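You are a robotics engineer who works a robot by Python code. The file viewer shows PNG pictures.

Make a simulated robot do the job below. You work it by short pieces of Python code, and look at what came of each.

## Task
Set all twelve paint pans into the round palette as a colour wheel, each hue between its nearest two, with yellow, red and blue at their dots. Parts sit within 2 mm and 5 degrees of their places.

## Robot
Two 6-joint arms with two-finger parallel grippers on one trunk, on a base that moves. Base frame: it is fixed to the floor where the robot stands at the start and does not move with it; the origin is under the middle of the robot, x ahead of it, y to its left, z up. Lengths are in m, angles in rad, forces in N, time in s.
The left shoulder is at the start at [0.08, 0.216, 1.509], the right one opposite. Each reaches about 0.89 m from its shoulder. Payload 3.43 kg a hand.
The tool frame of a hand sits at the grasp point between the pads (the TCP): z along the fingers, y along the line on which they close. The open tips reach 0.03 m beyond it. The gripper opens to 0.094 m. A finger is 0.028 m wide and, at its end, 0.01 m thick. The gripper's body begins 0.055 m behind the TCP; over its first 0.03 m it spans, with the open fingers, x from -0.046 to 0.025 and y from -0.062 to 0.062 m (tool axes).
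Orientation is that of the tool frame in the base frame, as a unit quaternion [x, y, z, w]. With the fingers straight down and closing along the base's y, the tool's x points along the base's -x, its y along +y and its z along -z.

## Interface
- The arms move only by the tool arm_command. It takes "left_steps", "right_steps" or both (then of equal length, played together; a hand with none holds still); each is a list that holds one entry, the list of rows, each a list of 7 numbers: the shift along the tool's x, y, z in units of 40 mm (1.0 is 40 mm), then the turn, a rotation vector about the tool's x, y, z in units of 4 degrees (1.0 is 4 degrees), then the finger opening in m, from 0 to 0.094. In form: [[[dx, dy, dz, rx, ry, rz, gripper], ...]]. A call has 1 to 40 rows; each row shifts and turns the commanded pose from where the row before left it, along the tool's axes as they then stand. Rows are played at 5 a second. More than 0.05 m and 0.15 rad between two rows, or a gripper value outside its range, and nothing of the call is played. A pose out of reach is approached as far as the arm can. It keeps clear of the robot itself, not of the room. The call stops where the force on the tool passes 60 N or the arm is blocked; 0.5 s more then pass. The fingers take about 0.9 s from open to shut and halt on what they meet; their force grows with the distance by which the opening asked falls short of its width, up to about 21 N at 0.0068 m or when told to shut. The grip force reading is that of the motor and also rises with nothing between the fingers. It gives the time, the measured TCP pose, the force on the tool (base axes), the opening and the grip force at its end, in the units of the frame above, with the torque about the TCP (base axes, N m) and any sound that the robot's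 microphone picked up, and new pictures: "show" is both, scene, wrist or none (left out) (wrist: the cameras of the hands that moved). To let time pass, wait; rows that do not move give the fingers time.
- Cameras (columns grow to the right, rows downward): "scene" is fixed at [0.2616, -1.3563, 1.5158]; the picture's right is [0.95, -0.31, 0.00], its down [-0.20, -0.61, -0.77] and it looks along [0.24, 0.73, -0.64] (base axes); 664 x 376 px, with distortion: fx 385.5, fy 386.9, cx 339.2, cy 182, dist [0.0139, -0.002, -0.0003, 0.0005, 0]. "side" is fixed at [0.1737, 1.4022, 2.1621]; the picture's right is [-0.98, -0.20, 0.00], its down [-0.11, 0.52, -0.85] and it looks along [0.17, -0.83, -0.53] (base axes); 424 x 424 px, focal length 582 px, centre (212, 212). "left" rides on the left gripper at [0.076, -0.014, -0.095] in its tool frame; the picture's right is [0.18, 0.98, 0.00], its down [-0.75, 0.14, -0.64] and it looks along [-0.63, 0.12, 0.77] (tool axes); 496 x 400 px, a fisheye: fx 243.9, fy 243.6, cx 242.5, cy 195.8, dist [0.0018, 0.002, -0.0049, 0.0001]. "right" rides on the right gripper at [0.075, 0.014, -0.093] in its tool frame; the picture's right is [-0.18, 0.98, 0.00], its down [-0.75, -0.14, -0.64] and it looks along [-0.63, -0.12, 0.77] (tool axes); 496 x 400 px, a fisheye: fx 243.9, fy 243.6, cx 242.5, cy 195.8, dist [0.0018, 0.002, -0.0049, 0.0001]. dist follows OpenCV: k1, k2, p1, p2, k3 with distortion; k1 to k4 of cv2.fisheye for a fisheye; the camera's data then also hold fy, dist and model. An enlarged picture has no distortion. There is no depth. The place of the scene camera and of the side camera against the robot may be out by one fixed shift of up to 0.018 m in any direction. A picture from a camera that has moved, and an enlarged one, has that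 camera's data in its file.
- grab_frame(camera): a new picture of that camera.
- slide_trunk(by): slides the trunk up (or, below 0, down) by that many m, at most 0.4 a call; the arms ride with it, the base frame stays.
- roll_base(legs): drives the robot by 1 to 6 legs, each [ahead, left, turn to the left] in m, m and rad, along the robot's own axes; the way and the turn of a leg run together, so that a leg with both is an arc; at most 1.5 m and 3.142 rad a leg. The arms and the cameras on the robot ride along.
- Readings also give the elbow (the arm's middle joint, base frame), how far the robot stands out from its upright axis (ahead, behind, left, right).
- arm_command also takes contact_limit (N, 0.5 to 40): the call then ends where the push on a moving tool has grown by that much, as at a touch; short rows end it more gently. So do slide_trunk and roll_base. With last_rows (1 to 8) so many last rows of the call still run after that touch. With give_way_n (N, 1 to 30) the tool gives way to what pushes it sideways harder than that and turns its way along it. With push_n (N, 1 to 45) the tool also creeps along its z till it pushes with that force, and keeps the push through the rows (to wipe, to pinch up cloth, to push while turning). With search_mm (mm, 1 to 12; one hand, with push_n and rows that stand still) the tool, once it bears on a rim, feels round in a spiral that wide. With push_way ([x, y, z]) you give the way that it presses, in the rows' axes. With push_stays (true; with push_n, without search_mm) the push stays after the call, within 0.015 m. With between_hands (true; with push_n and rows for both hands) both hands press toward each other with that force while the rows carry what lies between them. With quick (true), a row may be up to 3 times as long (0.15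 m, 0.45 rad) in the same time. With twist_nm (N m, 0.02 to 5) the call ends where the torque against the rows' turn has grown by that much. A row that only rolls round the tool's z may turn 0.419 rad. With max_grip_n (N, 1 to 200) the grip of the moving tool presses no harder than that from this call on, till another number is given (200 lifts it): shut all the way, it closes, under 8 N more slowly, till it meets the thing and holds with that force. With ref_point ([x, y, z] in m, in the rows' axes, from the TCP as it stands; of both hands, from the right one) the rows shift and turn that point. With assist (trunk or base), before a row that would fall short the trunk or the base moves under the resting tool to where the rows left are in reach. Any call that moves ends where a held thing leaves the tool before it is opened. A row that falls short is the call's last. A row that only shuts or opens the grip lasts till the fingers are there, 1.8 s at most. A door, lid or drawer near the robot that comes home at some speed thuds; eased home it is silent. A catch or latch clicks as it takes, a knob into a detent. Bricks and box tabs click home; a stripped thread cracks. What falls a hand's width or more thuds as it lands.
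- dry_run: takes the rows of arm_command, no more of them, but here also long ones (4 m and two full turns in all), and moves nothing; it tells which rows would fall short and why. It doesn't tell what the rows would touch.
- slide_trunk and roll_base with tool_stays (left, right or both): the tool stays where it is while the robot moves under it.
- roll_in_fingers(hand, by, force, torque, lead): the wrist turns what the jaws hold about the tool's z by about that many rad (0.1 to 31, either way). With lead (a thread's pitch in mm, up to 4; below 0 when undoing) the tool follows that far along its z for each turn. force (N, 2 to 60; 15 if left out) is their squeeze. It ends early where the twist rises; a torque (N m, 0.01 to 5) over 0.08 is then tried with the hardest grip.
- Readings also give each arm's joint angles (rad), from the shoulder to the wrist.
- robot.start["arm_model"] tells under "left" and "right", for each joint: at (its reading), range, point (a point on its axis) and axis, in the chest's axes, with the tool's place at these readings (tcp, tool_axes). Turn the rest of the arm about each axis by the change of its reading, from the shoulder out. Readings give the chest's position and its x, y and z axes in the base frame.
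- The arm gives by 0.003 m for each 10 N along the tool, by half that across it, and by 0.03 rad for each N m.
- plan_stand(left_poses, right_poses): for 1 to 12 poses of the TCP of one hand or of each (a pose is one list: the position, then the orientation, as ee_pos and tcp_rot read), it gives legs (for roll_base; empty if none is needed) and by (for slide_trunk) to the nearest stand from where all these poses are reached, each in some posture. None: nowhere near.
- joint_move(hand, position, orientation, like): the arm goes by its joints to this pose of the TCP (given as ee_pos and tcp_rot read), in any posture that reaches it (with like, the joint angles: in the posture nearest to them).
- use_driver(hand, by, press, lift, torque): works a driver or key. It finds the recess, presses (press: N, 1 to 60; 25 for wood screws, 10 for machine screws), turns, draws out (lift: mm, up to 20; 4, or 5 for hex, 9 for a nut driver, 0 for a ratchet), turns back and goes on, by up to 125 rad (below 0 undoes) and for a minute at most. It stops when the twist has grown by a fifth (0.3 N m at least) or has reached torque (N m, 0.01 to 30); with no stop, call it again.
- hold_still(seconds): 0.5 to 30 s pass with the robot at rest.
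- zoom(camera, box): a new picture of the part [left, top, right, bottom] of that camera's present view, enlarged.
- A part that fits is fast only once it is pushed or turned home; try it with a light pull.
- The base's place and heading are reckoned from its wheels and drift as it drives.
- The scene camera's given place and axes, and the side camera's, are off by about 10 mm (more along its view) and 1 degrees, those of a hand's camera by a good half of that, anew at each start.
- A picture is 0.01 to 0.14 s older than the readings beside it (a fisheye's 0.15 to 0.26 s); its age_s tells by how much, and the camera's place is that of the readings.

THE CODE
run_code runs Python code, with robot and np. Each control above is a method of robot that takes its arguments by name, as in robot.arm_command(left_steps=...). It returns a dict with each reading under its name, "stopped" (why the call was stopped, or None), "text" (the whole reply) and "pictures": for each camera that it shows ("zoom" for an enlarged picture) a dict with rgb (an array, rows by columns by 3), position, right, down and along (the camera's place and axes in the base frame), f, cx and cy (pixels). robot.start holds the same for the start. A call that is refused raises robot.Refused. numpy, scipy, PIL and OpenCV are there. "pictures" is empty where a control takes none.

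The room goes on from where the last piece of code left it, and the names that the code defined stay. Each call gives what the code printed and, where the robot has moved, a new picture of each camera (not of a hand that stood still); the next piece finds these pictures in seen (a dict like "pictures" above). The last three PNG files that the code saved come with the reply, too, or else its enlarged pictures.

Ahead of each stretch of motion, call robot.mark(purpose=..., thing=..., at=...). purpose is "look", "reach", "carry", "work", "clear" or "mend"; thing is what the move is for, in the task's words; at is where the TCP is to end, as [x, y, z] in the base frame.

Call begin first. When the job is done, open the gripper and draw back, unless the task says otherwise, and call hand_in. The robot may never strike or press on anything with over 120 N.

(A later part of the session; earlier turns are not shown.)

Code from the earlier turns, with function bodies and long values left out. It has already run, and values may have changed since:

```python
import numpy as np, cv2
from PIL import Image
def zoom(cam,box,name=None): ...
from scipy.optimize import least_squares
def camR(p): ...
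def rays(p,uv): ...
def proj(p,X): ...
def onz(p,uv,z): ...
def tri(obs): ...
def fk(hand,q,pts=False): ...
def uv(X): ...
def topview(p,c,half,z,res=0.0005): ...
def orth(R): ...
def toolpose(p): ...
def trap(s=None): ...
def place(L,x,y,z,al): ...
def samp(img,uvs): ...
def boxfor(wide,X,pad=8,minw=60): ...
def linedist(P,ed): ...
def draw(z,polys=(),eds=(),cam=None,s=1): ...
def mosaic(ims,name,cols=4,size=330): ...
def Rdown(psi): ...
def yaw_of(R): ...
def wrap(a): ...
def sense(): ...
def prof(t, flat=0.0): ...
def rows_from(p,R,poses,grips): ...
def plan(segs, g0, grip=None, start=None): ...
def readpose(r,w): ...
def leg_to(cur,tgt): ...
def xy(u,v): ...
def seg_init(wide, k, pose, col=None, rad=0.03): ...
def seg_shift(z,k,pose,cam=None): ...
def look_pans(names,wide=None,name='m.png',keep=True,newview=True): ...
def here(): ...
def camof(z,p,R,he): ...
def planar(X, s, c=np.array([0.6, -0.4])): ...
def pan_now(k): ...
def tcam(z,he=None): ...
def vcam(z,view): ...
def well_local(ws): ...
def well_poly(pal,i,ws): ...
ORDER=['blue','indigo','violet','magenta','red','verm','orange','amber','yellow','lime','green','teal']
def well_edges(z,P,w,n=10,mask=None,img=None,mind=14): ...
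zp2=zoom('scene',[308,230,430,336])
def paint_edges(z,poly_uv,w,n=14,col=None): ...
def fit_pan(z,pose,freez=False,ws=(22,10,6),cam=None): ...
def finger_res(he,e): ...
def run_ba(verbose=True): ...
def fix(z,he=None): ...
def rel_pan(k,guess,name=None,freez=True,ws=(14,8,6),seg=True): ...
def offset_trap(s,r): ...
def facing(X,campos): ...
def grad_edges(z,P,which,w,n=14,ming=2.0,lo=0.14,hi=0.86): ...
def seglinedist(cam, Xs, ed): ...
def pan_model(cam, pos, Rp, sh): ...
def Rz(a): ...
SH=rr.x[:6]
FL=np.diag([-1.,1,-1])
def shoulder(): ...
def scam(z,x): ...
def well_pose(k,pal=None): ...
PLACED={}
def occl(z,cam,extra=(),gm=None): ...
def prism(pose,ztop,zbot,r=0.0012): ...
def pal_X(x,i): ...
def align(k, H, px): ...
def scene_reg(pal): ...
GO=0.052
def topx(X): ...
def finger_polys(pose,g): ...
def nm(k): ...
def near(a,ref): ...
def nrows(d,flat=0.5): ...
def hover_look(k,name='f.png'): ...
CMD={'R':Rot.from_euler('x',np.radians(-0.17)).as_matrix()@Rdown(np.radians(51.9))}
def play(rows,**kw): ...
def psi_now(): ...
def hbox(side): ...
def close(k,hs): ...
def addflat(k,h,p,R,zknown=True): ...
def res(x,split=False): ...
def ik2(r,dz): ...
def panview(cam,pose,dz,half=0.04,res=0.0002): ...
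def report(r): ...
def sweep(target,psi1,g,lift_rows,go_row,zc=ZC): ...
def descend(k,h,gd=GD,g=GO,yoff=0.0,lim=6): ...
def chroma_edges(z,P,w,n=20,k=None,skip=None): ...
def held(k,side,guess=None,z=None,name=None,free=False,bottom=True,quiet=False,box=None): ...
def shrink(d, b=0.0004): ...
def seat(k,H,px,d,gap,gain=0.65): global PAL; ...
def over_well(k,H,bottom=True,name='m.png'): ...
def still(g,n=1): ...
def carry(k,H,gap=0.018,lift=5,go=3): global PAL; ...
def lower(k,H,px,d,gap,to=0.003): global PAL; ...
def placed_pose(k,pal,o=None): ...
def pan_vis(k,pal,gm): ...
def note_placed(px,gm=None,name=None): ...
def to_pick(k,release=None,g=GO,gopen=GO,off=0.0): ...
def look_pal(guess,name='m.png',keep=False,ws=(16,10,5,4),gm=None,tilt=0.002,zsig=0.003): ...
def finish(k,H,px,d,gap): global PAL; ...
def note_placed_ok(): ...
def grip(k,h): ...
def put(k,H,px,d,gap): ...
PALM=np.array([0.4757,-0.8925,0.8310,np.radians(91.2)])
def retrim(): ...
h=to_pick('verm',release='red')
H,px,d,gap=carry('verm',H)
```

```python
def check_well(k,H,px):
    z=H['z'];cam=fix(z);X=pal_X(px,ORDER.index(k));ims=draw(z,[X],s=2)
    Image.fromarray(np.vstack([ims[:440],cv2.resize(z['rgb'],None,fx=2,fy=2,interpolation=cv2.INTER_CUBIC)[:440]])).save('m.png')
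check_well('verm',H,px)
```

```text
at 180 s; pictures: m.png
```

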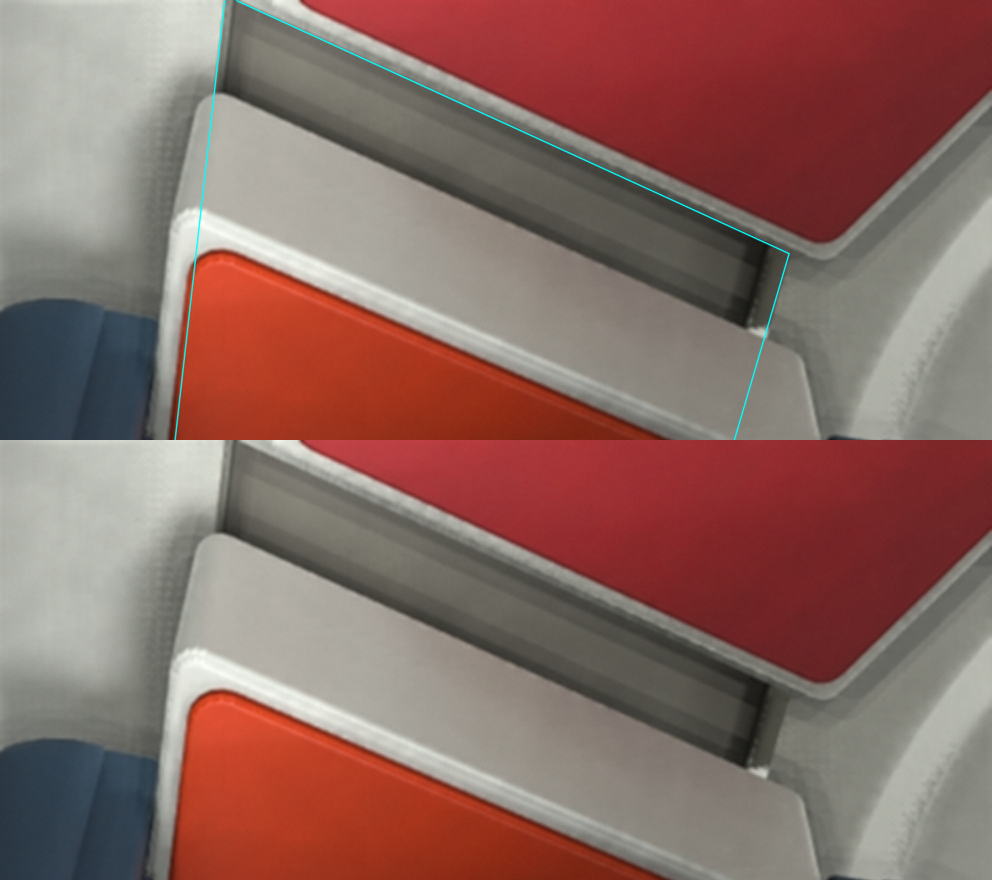

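```python
H,px,d,gap=put('verm',H,px,d,gap)
```

```text
rows 5 max step 0.0053 0.002
t 181.2 stopped None | p [ 0.4383 -0.9625  0.8758] yaw -28.81 lean [-0.18  0.16] | F [0.6, 0.4, -1.6] w 0.0401 gf 20.8 | q [-0.284, 0.616, 0.0, 0.993, 0.002, -1.611, 0.67] chest [0.0059, -0.5211, 1.3819]
in hand verm top mm [  0.29  -0.02 -23.88] rot deg [ 0.04 -0.03 -0.16] bottom mm [  0.3   -0.01 -41.98] [9, 20, 20, 20] 20 rms 0.18
palette [ 0.4764 -0.8923  0.8306] [91.24 -0.06  0.08] d mm [-0.76  0.28 -1.  ] sd [0.09 0.07 0.1  0.77] wells 0 pans 290 med 0.11 out 1
off (hand x,y) mm [-0.45 -0.11] turn 0.3 gap mm 4.05
placed indigo radial,tangential,height mm [-0.56  0.22 10.86] turn 0.15 [20, 20, 20, 20] 0.08
placed violet radial,tangential,height mm [-0.04  0.53 10.82] turn -0.13 [20, 20, 20, 20] 0.09
placed magenta radial,tangential,height mm [ 0.42 -0.31 11.03] turn 0.03 [20, 20, 20, 20] 0.1
placed teal radial,tangential,height mm [ 0.82 -0.58 10.55] turn -0.13 [20, 20, 20, 20] 0.09
placed green radial,tangential,height mm [-0.27 -0.26 10.88] turn 0.02 [20, 20, 20, 20] 0.1
placed blue radial,tangential,height mm [ 0.02  0.4  10.83] turn 0.13 [13, 20, 20, 20] 0.12
rows 7 max step 0.0023 0.002
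t 182.8 stopped None | p [ 0.4375 -0.9617  0.8661] yaw -28.46 lean [ 0.14 -0.11] | F [-1.1, -0.6, 3.6] w 0.0401 gf 21.0 | q [-0.286, 0.616, 0.0, 0.955, -0.002, -1.569, 0.679] chest [0.0056, -0.5206, 1.382]
in hand verm top mm [  0.23  -0.04 -23.68] rot deg [-0.01 -0.16 -0.21] bottom mm [  0.27  -0.04 -41.78] [9, 20, 20, 20] 0 rms 0.13
palette [ 0.4763 -0.892   0.831 ] [91.19 -0.16  0.14] d mm [-0.11  0.26  0.31] sd [0.09 0.08 0.1  0.81] wells 0 pans 284 med 0.14 out 1
off (hand x,y) mm [-0.28  0.46] turn -0.14 gap mm -6.67
at 183 s; pictures: scene, left, side, f.png
```

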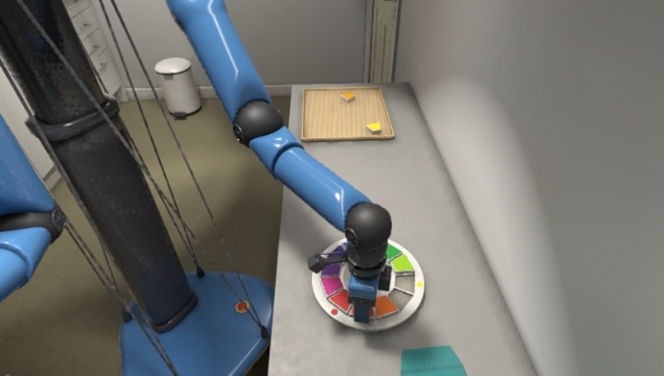

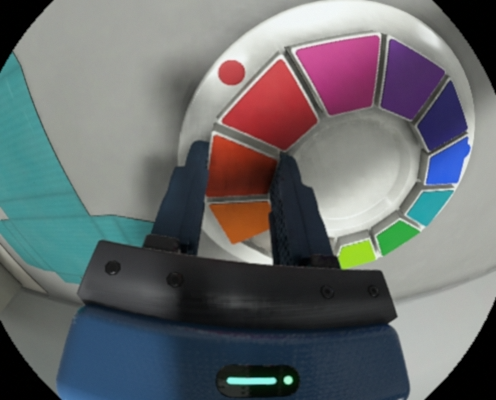

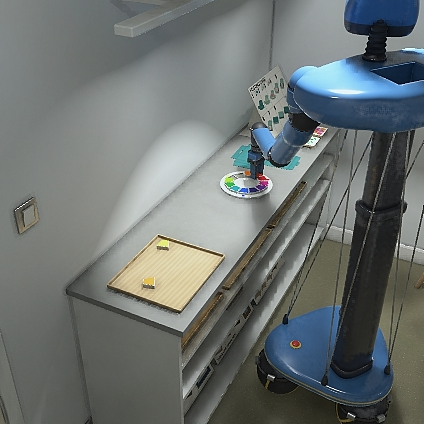

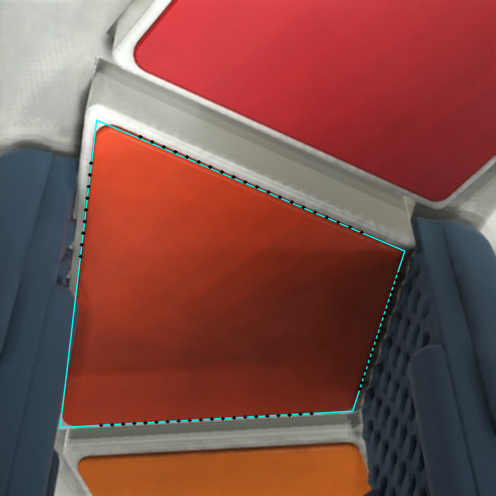

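```python
PLACED['verm']=None
h=to_pick('yellow',release='verm')
zz=zoom('left',[140,80,320,240]);cam=fix(zz);p,R=here()
q=np.r_[p+R@FL@h['x'][:3],yaw_of(R)+np.pi/2+h['x'][5]];q[2]-=0.005
Image.fromarray(draw(zz,finger_polys(q,GO),s=1.6)).save('m.png')
```

```text
t 183.6 stopped None | p [ 0.4379 -0.963   0.8626] yaw -28.37 lean [ 0.2  -0.11] | F [0.2, 0.3, 1.0] w 0.0522 gf 0.1 | q [-0.284, 0.616, 0.0, 0.951, -0.002, -1.566, 0.679] chest [0.006, -0.5214, 1.3819]
rows 22 bow 0.0 max step 0.0453 0.033
t 188.4 stopped None | p [ 0.7107 -0.3532  0.8833] yaw -0.33 lean [ 0.13 -0.2 ] | F [-0.4, 1.0, 0.3] w 0.0522 gf 0.1 | q [1.082, 0.408, 0.0, 1.358, 0.003, -1.766, -0.199] chest [0.0059, -0.5209, 1.3819]
in hand yellow top mm [  1.21   0.78 -42.9 ] rot deg [ 0.08  0.21 -0.03] bottom mm [  1.14   0.8  -61.  ] [20, 20, 20, 20] 0 rms 0.17
vs known place mm [0.25 0.92 0.32]
at 188 s; pictures: scene, left, side, f.png, m.png
```

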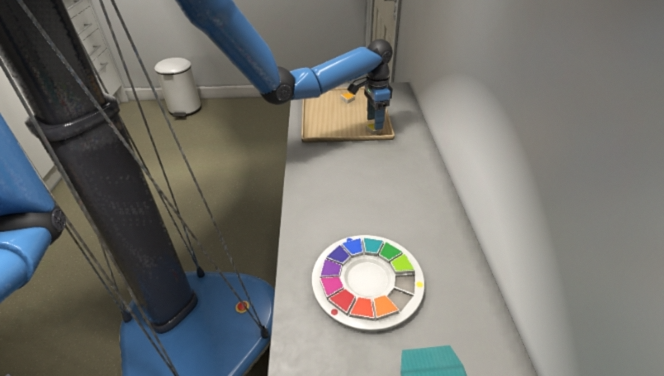

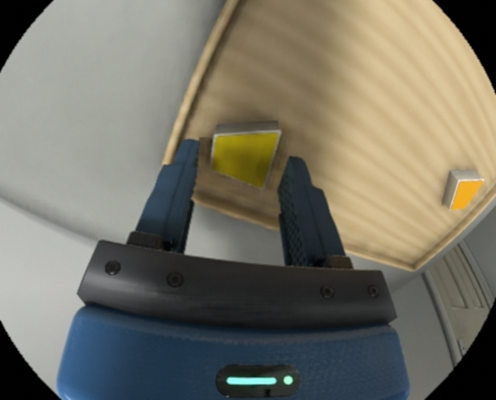

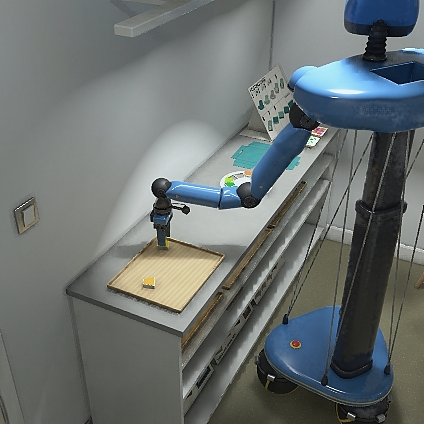

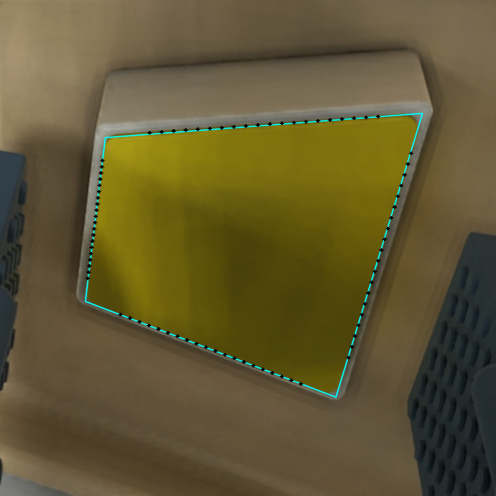

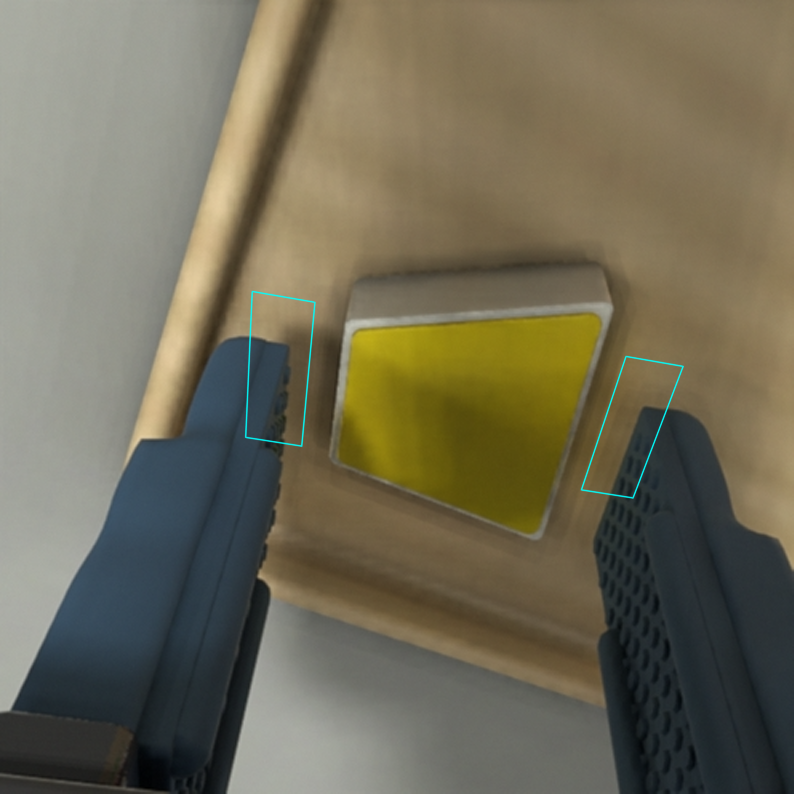

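```python
H=grip('yellow',h)
H,px,d,gap=carry('yellow',H);note_placed(px);note_placed_ok()
```

```text
rows 6 max step 0.0047 0.0
t 189.8 stopped None | p [ 0.7128 -0.3525  0.8636] yaw -0.37 lean [ 0.16 -0.11] | F [-0.4, 0.5, -0.1] w 0.0522 gf 0.1 | q [1.08, 0.41, 0.0, 1.293, 0.002, -1.703, -0.197] chest [0.0059, -0.5208, 1.3819]
in hand yellow top mm [ -0.43   0.98 -25.13] rot deg [ 0.05  0.12 -0.12] bottom mm [ -0.47   0.99 -43.23] [20, 20, 20, 20] 0 rms 0.13
t 190.6 stopped None | p [ 0.7129 -0.3526  0.8633] yaw -0.37 lean [ 0.15 -0.1 ] | F [0.8, 0.7, -1.3] w 0.0402 gf 21.4 | q [1.08, 0.41, 0.0, 1.292, 0.002, -1.703, -0.197] chest [0.0059, -0.5209, 1.3819]
in hand yellow top mm [ -0.47  -0.15 -22.93] rot deg [ 0.07  0.11 -0.3 ] bottom mm [ -0.51  -0.12 -41.03] [17, 20, 10, 20] 0 rms 0.14
rows 23 bow 0.0 max step 0.0409 0.14
t 195.7 stopped None | p [ 0.5418 -0.9294  0.8883] yaw -118.75 lean [-0.36  0.02] | F [0.0, 0.1, 0.1] w 0.0402 gf 21.0 | q [-0.094, 0.7, 0.0, 0.881, 0.0, -1.583, -1.087] chest [0.0059, -0.521, 1.3819]
landed off mm [-2.12  1.66 -1.22]
in hand yellow top mm [ -0.38  -0.05 -23.06] rot deg [ 0.06 -0.2  -0.38] bottom mm [ -0.31  -0.03 -41.16] [20, 20, 10, 20] 20 rms 0.11
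palette [ 0.4748 -0.8921  0.8306] [91.24 -0.01 -0.06] d mm [-0.89  0.37 -0.45] sd [0.08 0.06 0.09 0.7 ] wells 0 pans 327 med 0.11 out 3
off (hand x,y) mm [0.28 1.9 ] turn 0.33 gap mm 17.09
placed lime radial,tangential,height mm [ 0.35 -0.23 11.09] turn 0.23 [20, 20, 19, 10] 0.14
placed indigo radial,tangential,height mm [-0.25  0.36 10.55] turn -0.0 [20, 20, 20, 20] 0.19
placed violet radial,tangential,height mm [ 0.12  0.46 10.71] turn -0.15 [20, 20, 20, 20] 0.14
placed magenta radial,tangential,height mm [ 0.31 -0.4  10.91] turn 0.06 [20, 20, 20, 20] 0.07
placed green radial,tangential,height mm [-0.24 -0.33 10.96] turn 0.0 [20, 20, 20, 20] 0.09
placed blue radial,tangential,height mm [-0.01  0.33 10.79] turn -0.04 [20, 20, 20, 20] 0.08
placed red radial,tangential,height mm [ 0.11 -0.36 11.06] turn -0.07 [20, 20, 20, 20] 0.1
at 196 s; pictures: scene, left, side, f.png, m.png
```

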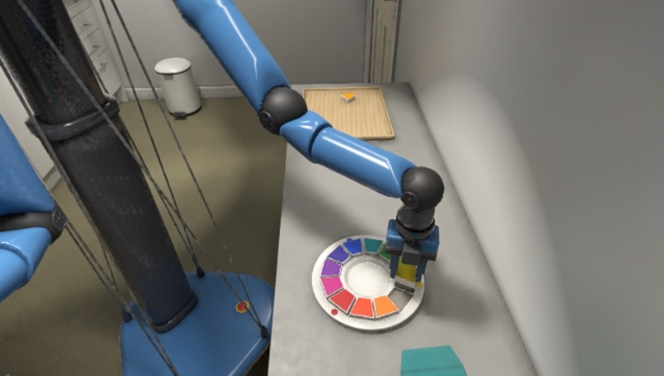

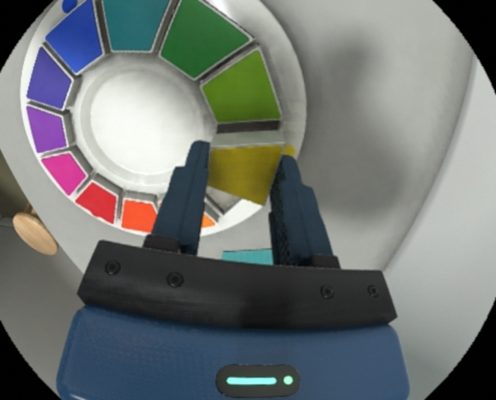

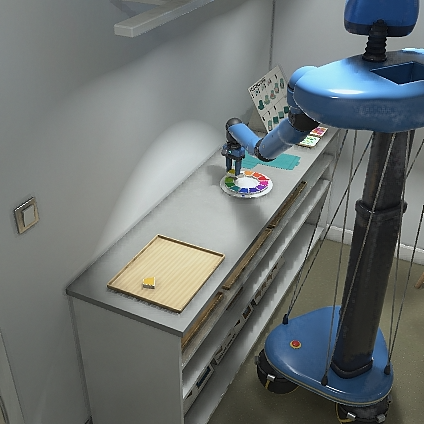

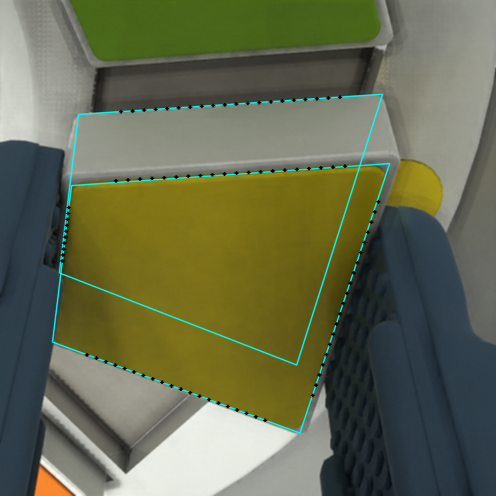

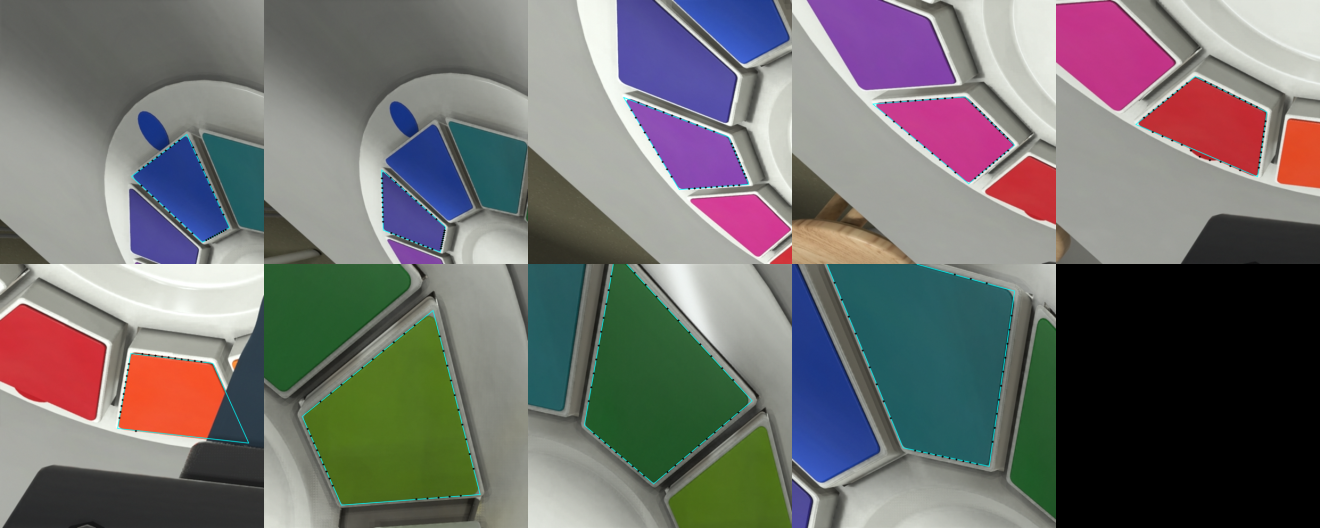

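```python
H,px,d,gap=put('yellow',H,px,d,gap)
```

```text
rows 5 max step 0.0055 0.002
t 197.1 stopped None | p [ 0.547  -0.9286  0.8758] yaw -118.56 lean [-0.17  0.18] | F [-0.1, -0.1, -0.1] w 0.0402 gf 21.3 | q [-0.093, 0.719, 0.0, 0.801, 0.0, -1.524, -1.089] chest [0.0059, -0.5211, 1.3819]
in hand yellow top mm [ -0.44  -0.07 -22.96] rot deg [ 0.1  -0.12 -0.37] bottom mm [ -0.4   -0.04 -41.06] [20, 20, 10, 20] 20 rms 0.11
palette [ 0.4753 -0.8912  0.832 ] [91.23  0.06 -0.14] d mm [0.49 0.88 1.41] sd [0.08 0.06 0.09 0.64] wells 0 pans 318 med 0.1 out 1
off (hand x,y) mm [ 0.24 -1.04] turn 0.26 gap mm 2.88
placed indigo radial,tangential,height mm [-0.27  0.36 10.61] turn -0.01 [20, 20, 20, 20] 0.13
placed violet radial,tangential,height mm [ 0.06  0.42 10.8 ] turn -0.08 [20, 20, 20, 20] 0.17
placed magenta radial,tangential,height mm [ 0.39 -0.38 10.88] turn 0.09 [20, 20, 20, 20] 0.08
placed green radial,tangential,height mm [-0.22 -0.31 10.86] turn 0.01 [19, 20, 20, 20] 0.07
placed red radial,tangential,height mm [ 0.26 -0.4  10.92] turn -0.06 [20, 20, 20, 20] 0.14
rows 7 max step 0.0021 0.002
t 198.7 stopped None | p [ 0.5437 -0.9298  0.8642] yaw -118.64 lean [-0.08  0.18] | F [-1.1, 1.3, 0.9] w 0.0402 gf 21.0 | q [-0.093, 0.726, 0.0, 0.756, 0.0, -1.485, -1.089] chest [0.0058, -0.521, 1.382]
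in hand yellow top mm [ -0.46  -0.07 -22.93] rot deg [ 0.03 -0.   -0.36] bottom mm [ -0.45  -0.06 -41.03] [20, 20, 10, 20] 0 rms 0.09
palette [ 0.475  -0.8918  0.8304] [91.21  0.03 -0.16] d mm [-0.28 -0.56 -1.56] sd [0.08 0.06 0.08 0.66] wells 0 pans 286 med 0.11 out 0
off (hand x,y) mm [ 0.2  -0.11] turn 0.26 gap mm -6.44
at 199 s; pictures: scene, left, side, f.png
```

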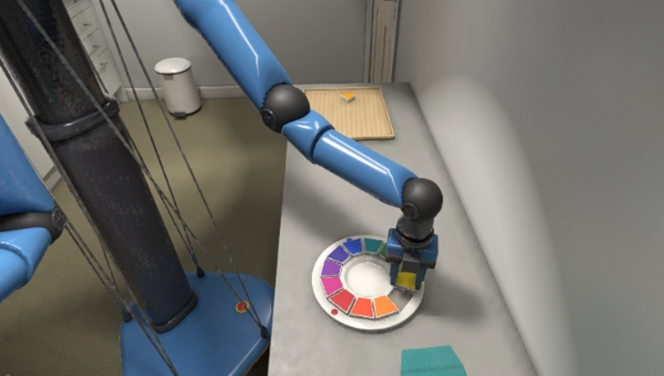

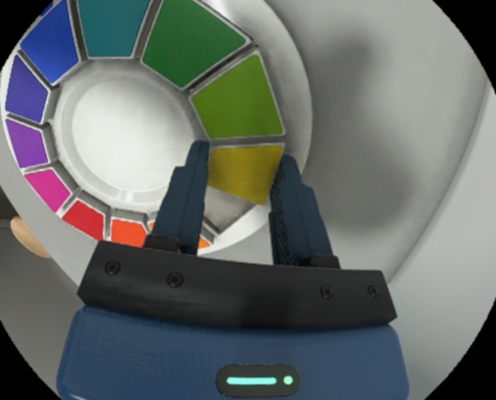

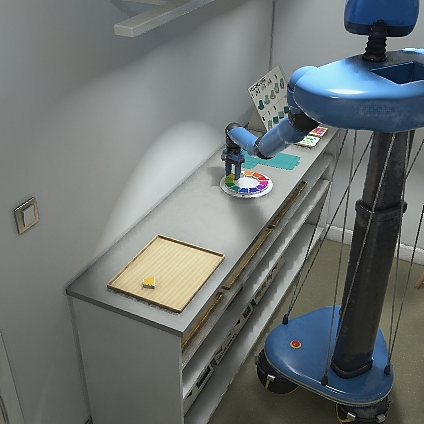

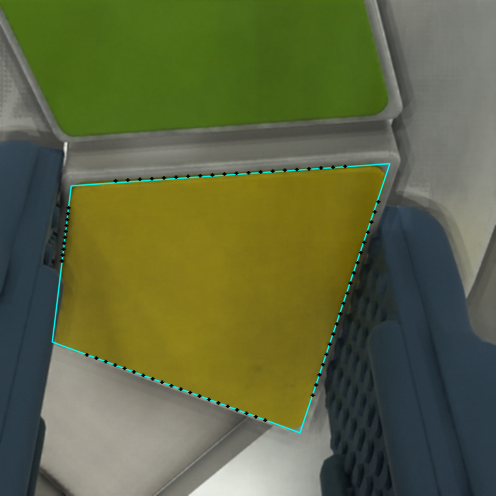

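```python
PLACED['yellow']=None
h=to_pick('amber',release='yellow')
H=grip('amber',h)
H,px,d,gap=carry('amber',H);note_placed(px);note_placed_ok()
```

```text
t 199.8 stopped None | p [ 0.5446 -0.9304  0.8641] yaw -118.62 lean [-0.08  0.05] | F [0.2, 0.1, 0.1] w 0.0523 gf 0.1 | q [-0.094, 0.724, 0.0, 0.757, 0.0, -1.484, -1.087] chest [0.0058, -0.521, 1.3819]
rows 27 bow 0.0 max step 0.0444 0.04
t 205.5 stopped None | p [ 0.7037 -0.1213  0.8829] yaw -76.22 lean [-0.08  0.13] | F [-0.1, 0.9, 1.1] w 0.0523 gf 0.0 | q [1.487, 0.71, 0.0, 0.841, -0.003, -1.55, -1.929] chest [0.0059, -0.5207, 1.3819]
in hand amber top mm [ -1.26  -1.98 -41.34] rot deg [ 0.01 -0.02  0.19] bottom mm [ -1.25  -1.98 -59.44] [20, 20, 20, 20] 0 rms 0.12
vs known place mm [-1.45  0.93  1.19]
rows 6 max step 0.0044 0.002
t 207.0 stopped None | p [ 0.7012 -0.1191  0.8643] yaw -75.86 lean [-0.1   0.14] | F [-0.2, 0.2, 0.2] w 0.0523 gf 0.0 | q [1.489, 0.716, 0.0, 0.777, -0.003, -1.491, -1.923] chest [0.0059, -0.5207, 1.3819]
in hand amber top mm [  0.19   0.19 -25.02] rot deg [ 0.01 -0.12 -0.3 ] bottom mm [  0.23   0.19 -43.12] [20, 20, 20, 20] 0 rms 0.17
t 207.7 stopped None | p [ 0.7014 -0.119   0.864 ] yaw -75.85 lean [-0.1   0.15] | F [0.3, -0.1, -0.1] w 0.0402 gf 20.9 | q [1.489, 0.716, 0.0, 0.773, -0.003, -1.489, -1.923] chest [0.0059, -0.5208, 1.3819]
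in hand amber top mm [  0.28  -0.09 -23.29] rot deg [ 0.02 -0.28 -0.28] bottom mm [  0.36  -0.08 -41.39] [9, 20, 20, 20] 0 rms 0.14
rows 29 bow 0.0 max step 0.0444 0.097
t 214.1 stopped None | p [ 0.517  -0.9601  0.8895] yaw 31.1 lean [-0.01 -0.28] | F [-1.1, -0.5, 0.1] w 0.0402 gf 21.1 | q [-0.161, 0.747, 0.0, 0.798, 0.002, -1.541, 1.593] chest [0.0059, -0.5212, 1.3819]
landed off mm [ 0.18  0.83 -0.16]
in hand amber top mm [  0.57  -0.02 -23.52] rot deg [ 0.07 -0.07 -0.19] bottom mm [  0.59   0.   -41.62] [9, 20, 20, 20] 20 rms 0.15
palette [ 0.4768 -0.8916  0.8317] [91.12 -0.07 -0.04] d mm [1.1  0.87 0.7 ] sd [0.06 0.09 0.1  0.74] wells 1 pans 299 med 0.14 out 2
off (hand x,y) mm [ 0.56 -0.28] turn 0.24 gap mm 16.91
placed indigo radial,tangential,height mm [-0.12 -0.05 10.47] turn 0.08 [20, 20, 20, 20] 0.21
placed violet radial,tangential,height mm [ 0.16  0.17 10.58] turn -0.14 [20, 20, 20, 20] 0.21
placed magenta radial,tangential,height mm [ 0.24 -0.45 10.82] turn 0.02 [20, 20, 20, 20] 0.13
placed blue radial,tangential,height mm [-0.24  0.42 11.  ] turn 0.05 [20, 20, 20, 20] 0.14
placed red radial,tangential,height mm [ 0.24 -0.3  10.94] turn -0.06 [20, 20, 20, 20] 0.19
placed verm radial,tangential,height mm [ 0.17  0.43 10.95] turn 0.21 [20, 20, 20, 20] 0.04
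at 214 s; pictures: scene, left, side, f.png, m.png
```

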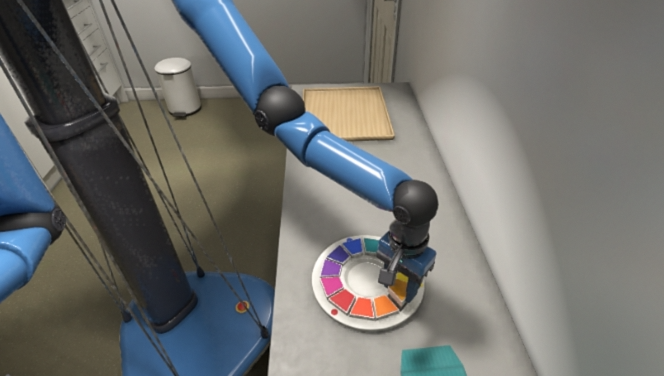

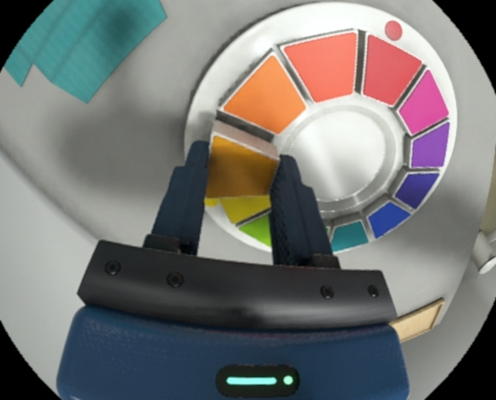

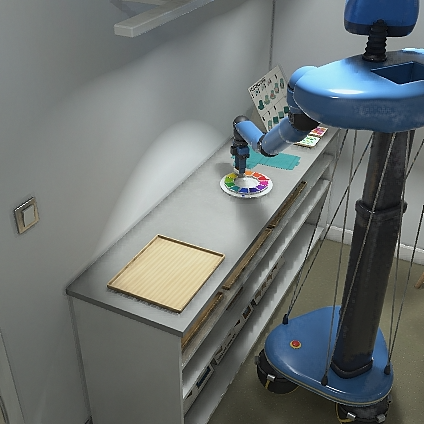

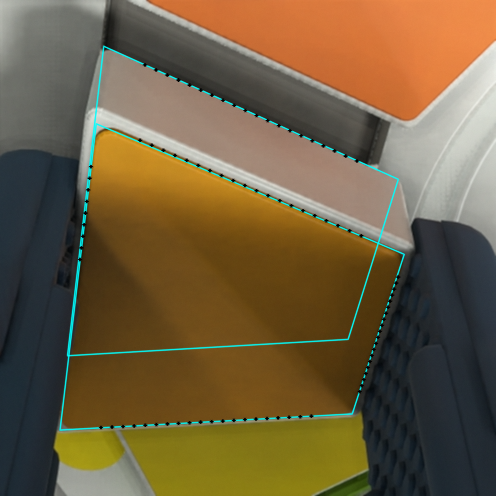

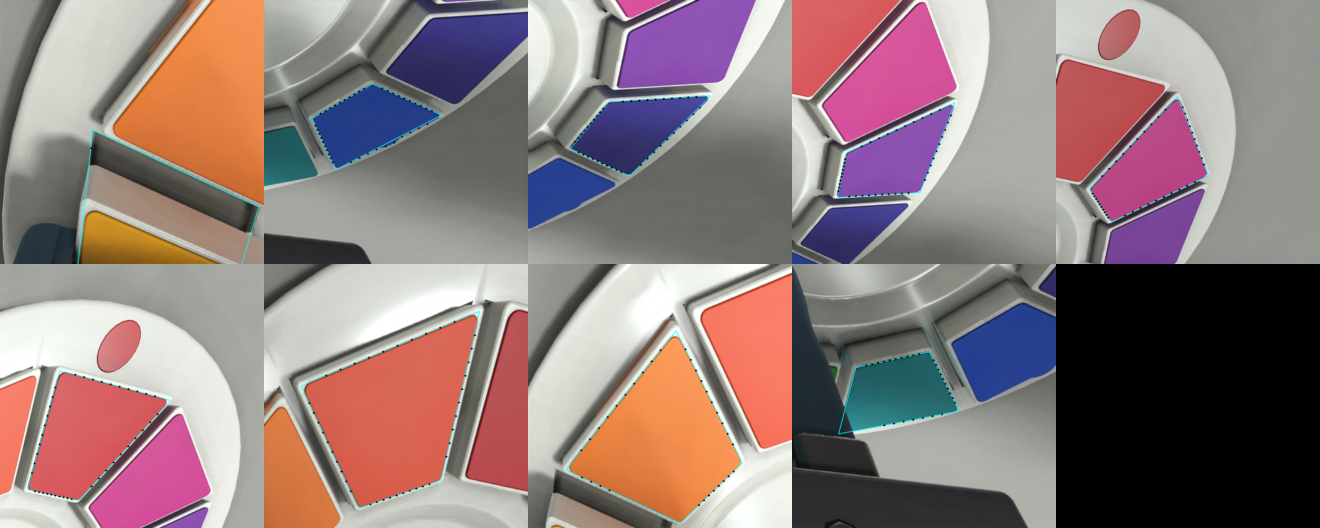

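```python
H,px,d,gap=put('amber',H,px,d,gap)
```

```text
rows 5 max step 0.0054 0.002
t 215.5 stopped None | p [ 0.5181 -0.9612  0.8748] yaw 31.06 lean [ 0.03 -0.21] | F [-1.1, -0.3, -0.2] w 0.0402 gf 21.2 | q [-0.161, 0.763, 0.0, 0.721, 0.002, -1.482, 1.593] chest [0.0059, -0.5212, 1.3819]
in hand amber top mm [  0.48  -0.04 -23.39] rot deg [ 0.03  0.03 -0.21] bottom mm [  0.47  -0.03 -41.49] [9, 20, 20, 20] 2 rms 0.14
palette [ 0.477  -0.8918  0.8309] [91.13 -0.02 -0.01] d mm [ 0.21 -0.12 -0.78] sd [0.06 0.09 0.09 0.67] wells 0 pans 292 med 0.11 out 0
off (hand x,y) mm [0.81 0.42] turn 0.28 gap mm 2.79
placed indigo radial,tangential,height mm [-0.21 -0.01 10.68] turn 0.1 [20, 20, 20, 20] 0.21
placed violet radial,tangential,height mm [ 0.13  0.16 10.61] turn -0.09 [20, 20, 20, 20] 0.16
placed magenta radial,tangential,height mm [ 0.25 -0.47 10.82] turn 0.04 [20, 20, 20, 20] 0.07
placed blue radial,tangential,height mm [-0.19  0.42 10.97] turn 0.06 [20, 20, 20, 20] 0.21
placed red radial,tangential,height mm [ 0.24 -0.36 10.88] turn -0.06 [20, 20, 20, 20] 0.1
placed verm radial,tangential,height mm [ 0.15  0.43 10.93] turn 0.22 [20, 20, 20, 20] 0.05
rows 7 max step 0.0021 0.002
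t 217.2 stopped None | p [ 0.5166 -0.9591  0.8646] yaw 31.56 lean [ 0.07 -0.12] | F [-0.1, 1.1, 0.7] w 0.0402 gf 21.0 | q [-0.161, 0.777, 0.0, 0.663, 0.002, -1.438, 1.602] chest [0.0059, -0.5209, 1.3819]
in hand amber top mm [  0.48  -0.05 -23.3 ] rot deg [-0.01 -0.15 -0.23] bottom mm [  0.53  -0.05 -41.4 ] [9, 20, 20, 20] 0 rms 0.08
palette [ 0.4763 -0.891   0.831 ] [91.13 -0.02 -0.  ] d mm [-0.72  0.73  0.06] sd [0.06 0.09 0.1  0.76] wells 0 pans 267 med 0.11 out 0
off (hand x,y) mm [0.52 0.29] turn -0.23 gap mm -6.78
at 217 s; pictures: scene, left, side, f.png
```

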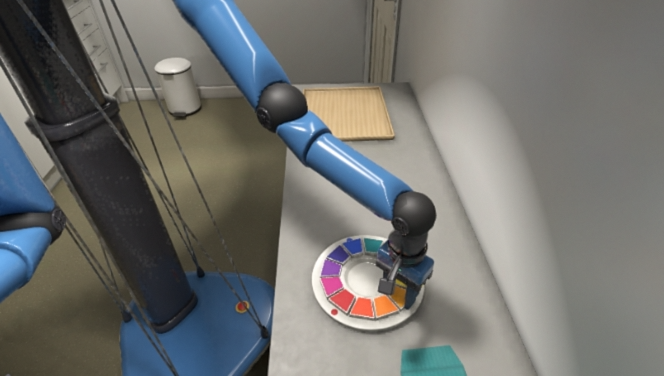

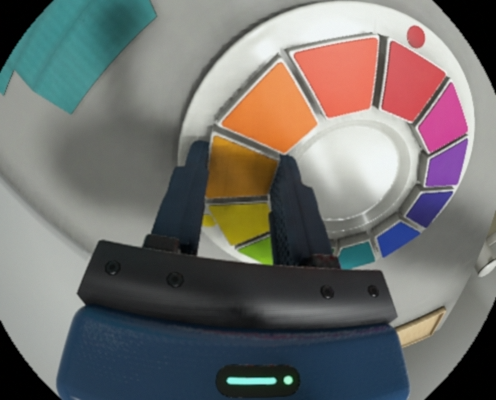

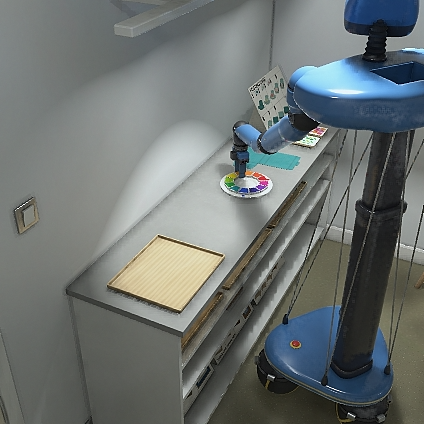

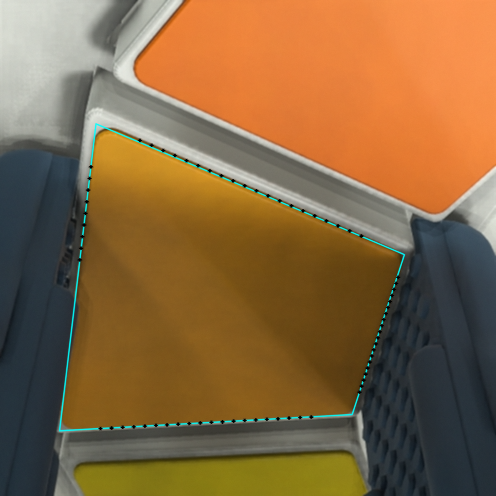

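```python
PLACED['amber']=None
p,R=here();tg=np.array([0.665,-0.69,0.95]);psi_now()
rows=plan([([0,0,tg[2]-p[2],0],0,8,0.3),([tg[0]-p[0],tg[1]-p[1],0,0],3,10,0.4)],GO,grip=(0.094,5),start=(p,CMD['R']))
t=robot.dry_run(left_steps=[rows])['text'];print(t);assert 'every row is in reach' in t
robot.mark(purpose='clear',thing=nm('amber'),at=[float(x) for x in tg])
r=play([[0,0,0,0,0,0,GO]]+rows)
zf=zoom('scene',[308,230,430,336]);cs=scam(zf,scene_reg(PALM))
for k in ORDER:
    o=np.array([0,0,0.0109,0])
    def mod(o):
        q=placed_pose(k,PALM,o);return pan_model(cs,q[:3],Rz(q[3]),SH)[0]
    for w in(4,3):
        ed=paint_edges(zf,proj(cs,mod(o)[:,0]),w)
        o=least_squares(lambda o:np.r_[seglinedist(cs,mod(o),ed)/0.5,(o[2]-0.0109)/0.0001],o,loss='soft_l1',x_scale=0.001).x
    print(k,'radial, tangential mm',(o[:2]*1000).round(2),'turn',np.degrees(o[3]).round(2),len(ed),np.median(np.abs(seglinedist(cs,mod(o),ed))).round(2))
Image.fromarray(cv2.resize(zf['rgb'],None,fx=2,fy=2,interpolation=cv2.INTER_CUBIC)).save('m.png')
Image.fromarray(np.vstack([zp2['rgb'],zf['rgb']])).save('f.png')
zoom('side',[215,150,285,220],'a')
```

```text
rows 13 max step 0.0449 0.0
every row is in reach
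t 221.5 stopped None | p [ 0.6649 -0.6902  0.9505] yaw 31.62 lean [0.04 0.17] | F [-0.7, -0.3, -0.3] w 0.0939 gf 0.0 | q [0.387, 0.466, 0.0, 1.482, -0.002, -1.948, 1.054] chest [0.0059, -0.521, 1.3819]
blue radial, tangential mm [0.05 0.52] turn -0.11 51 0.13
indigo radial, tangential mm [-0.43  0.36] turn 0.07 56 0.22
violet radial, tangential mm [0.03 0.73] turn -0.15 56 0.16
magenta radial, tangential mm [ 0.45 -0.16] turn 0.04 55 0.23
red radial, tangential mm [ 0.49 -0.26] turn -0.1 56 0.17
verm radial, tangential mm [0.41 0.31] turn 0.21 56 0.17
orange radial, tangential mm [ 0.07 -0.41] turn -0.01 56 0.2
amber radial, tangential mm [ 0.5  -0.71] turn 0.07 45 0.09
yellow radial, tangential mm [ 0.22 -0.33] turn -0.3 43 0.11
lime radial, tangential mm [ 0.11 -0.81] turn 0.09 56 0.2
green radial, tangential mm [-0.41 -0.41] turn 0.02 56 0.14
teal radial, tangential mm [ 0.24 -0.32] turn -0.19 56 0.11
at 222 s; pictures: scene, left, side, m.png, f.png, a.png
```

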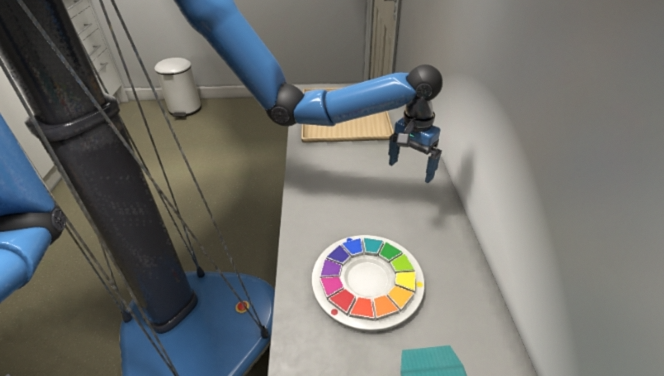

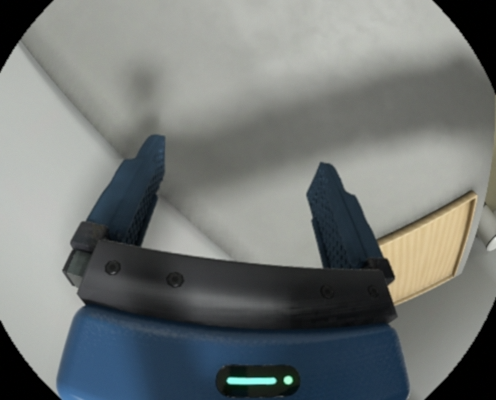

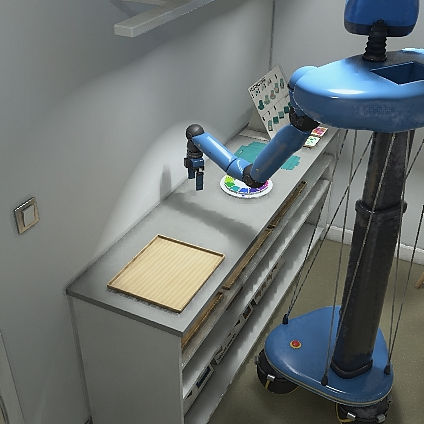

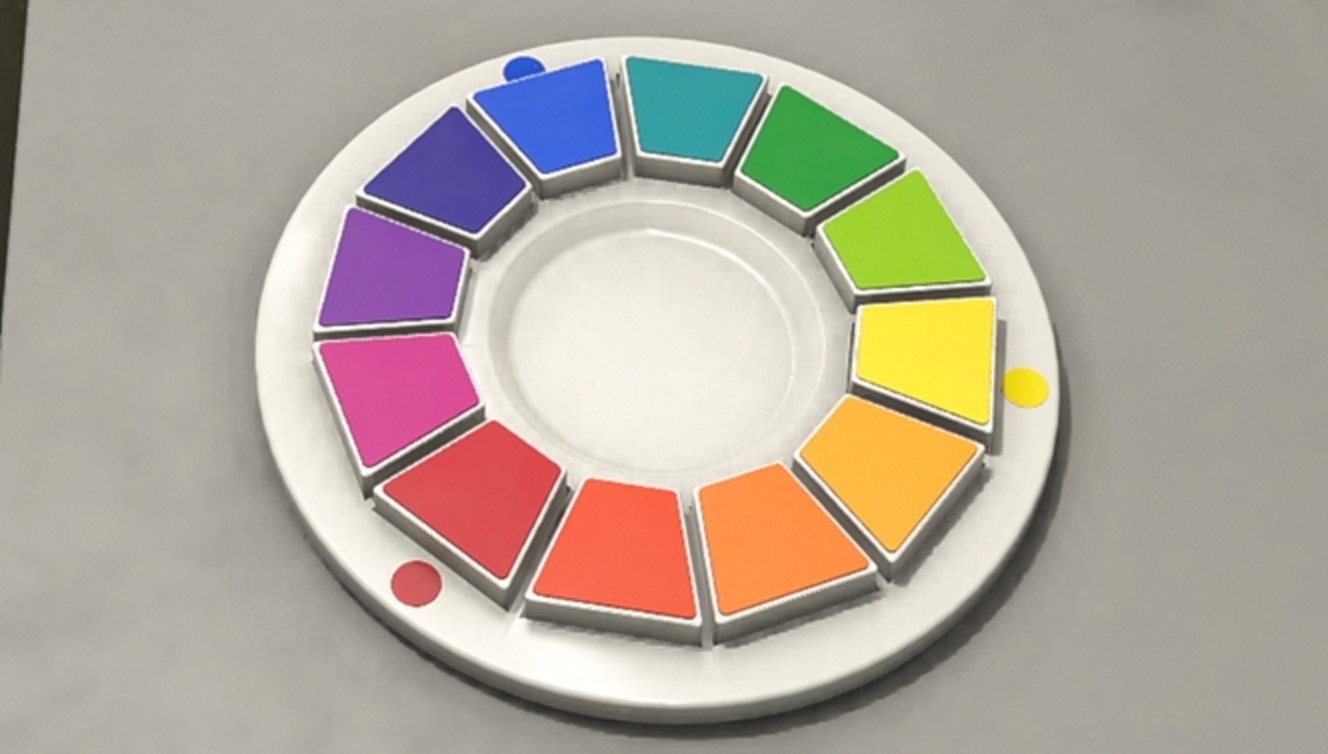

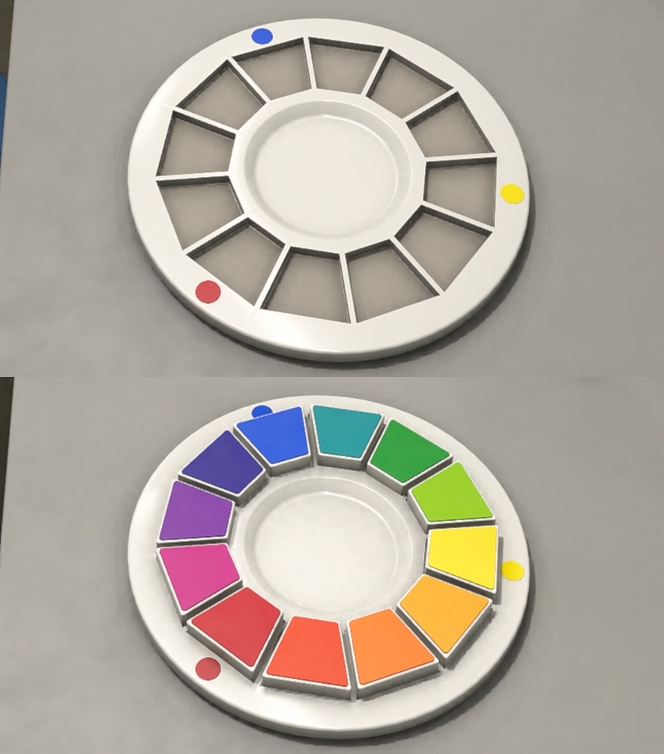

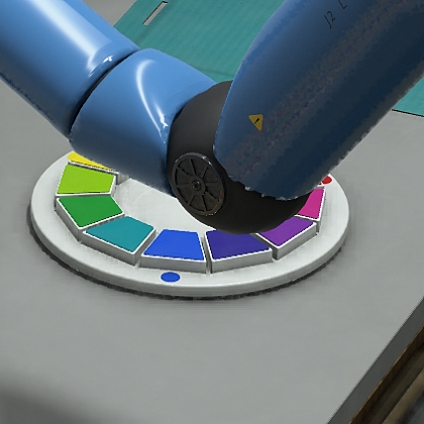

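Request:
hand_in()

```text
Handed in.
```

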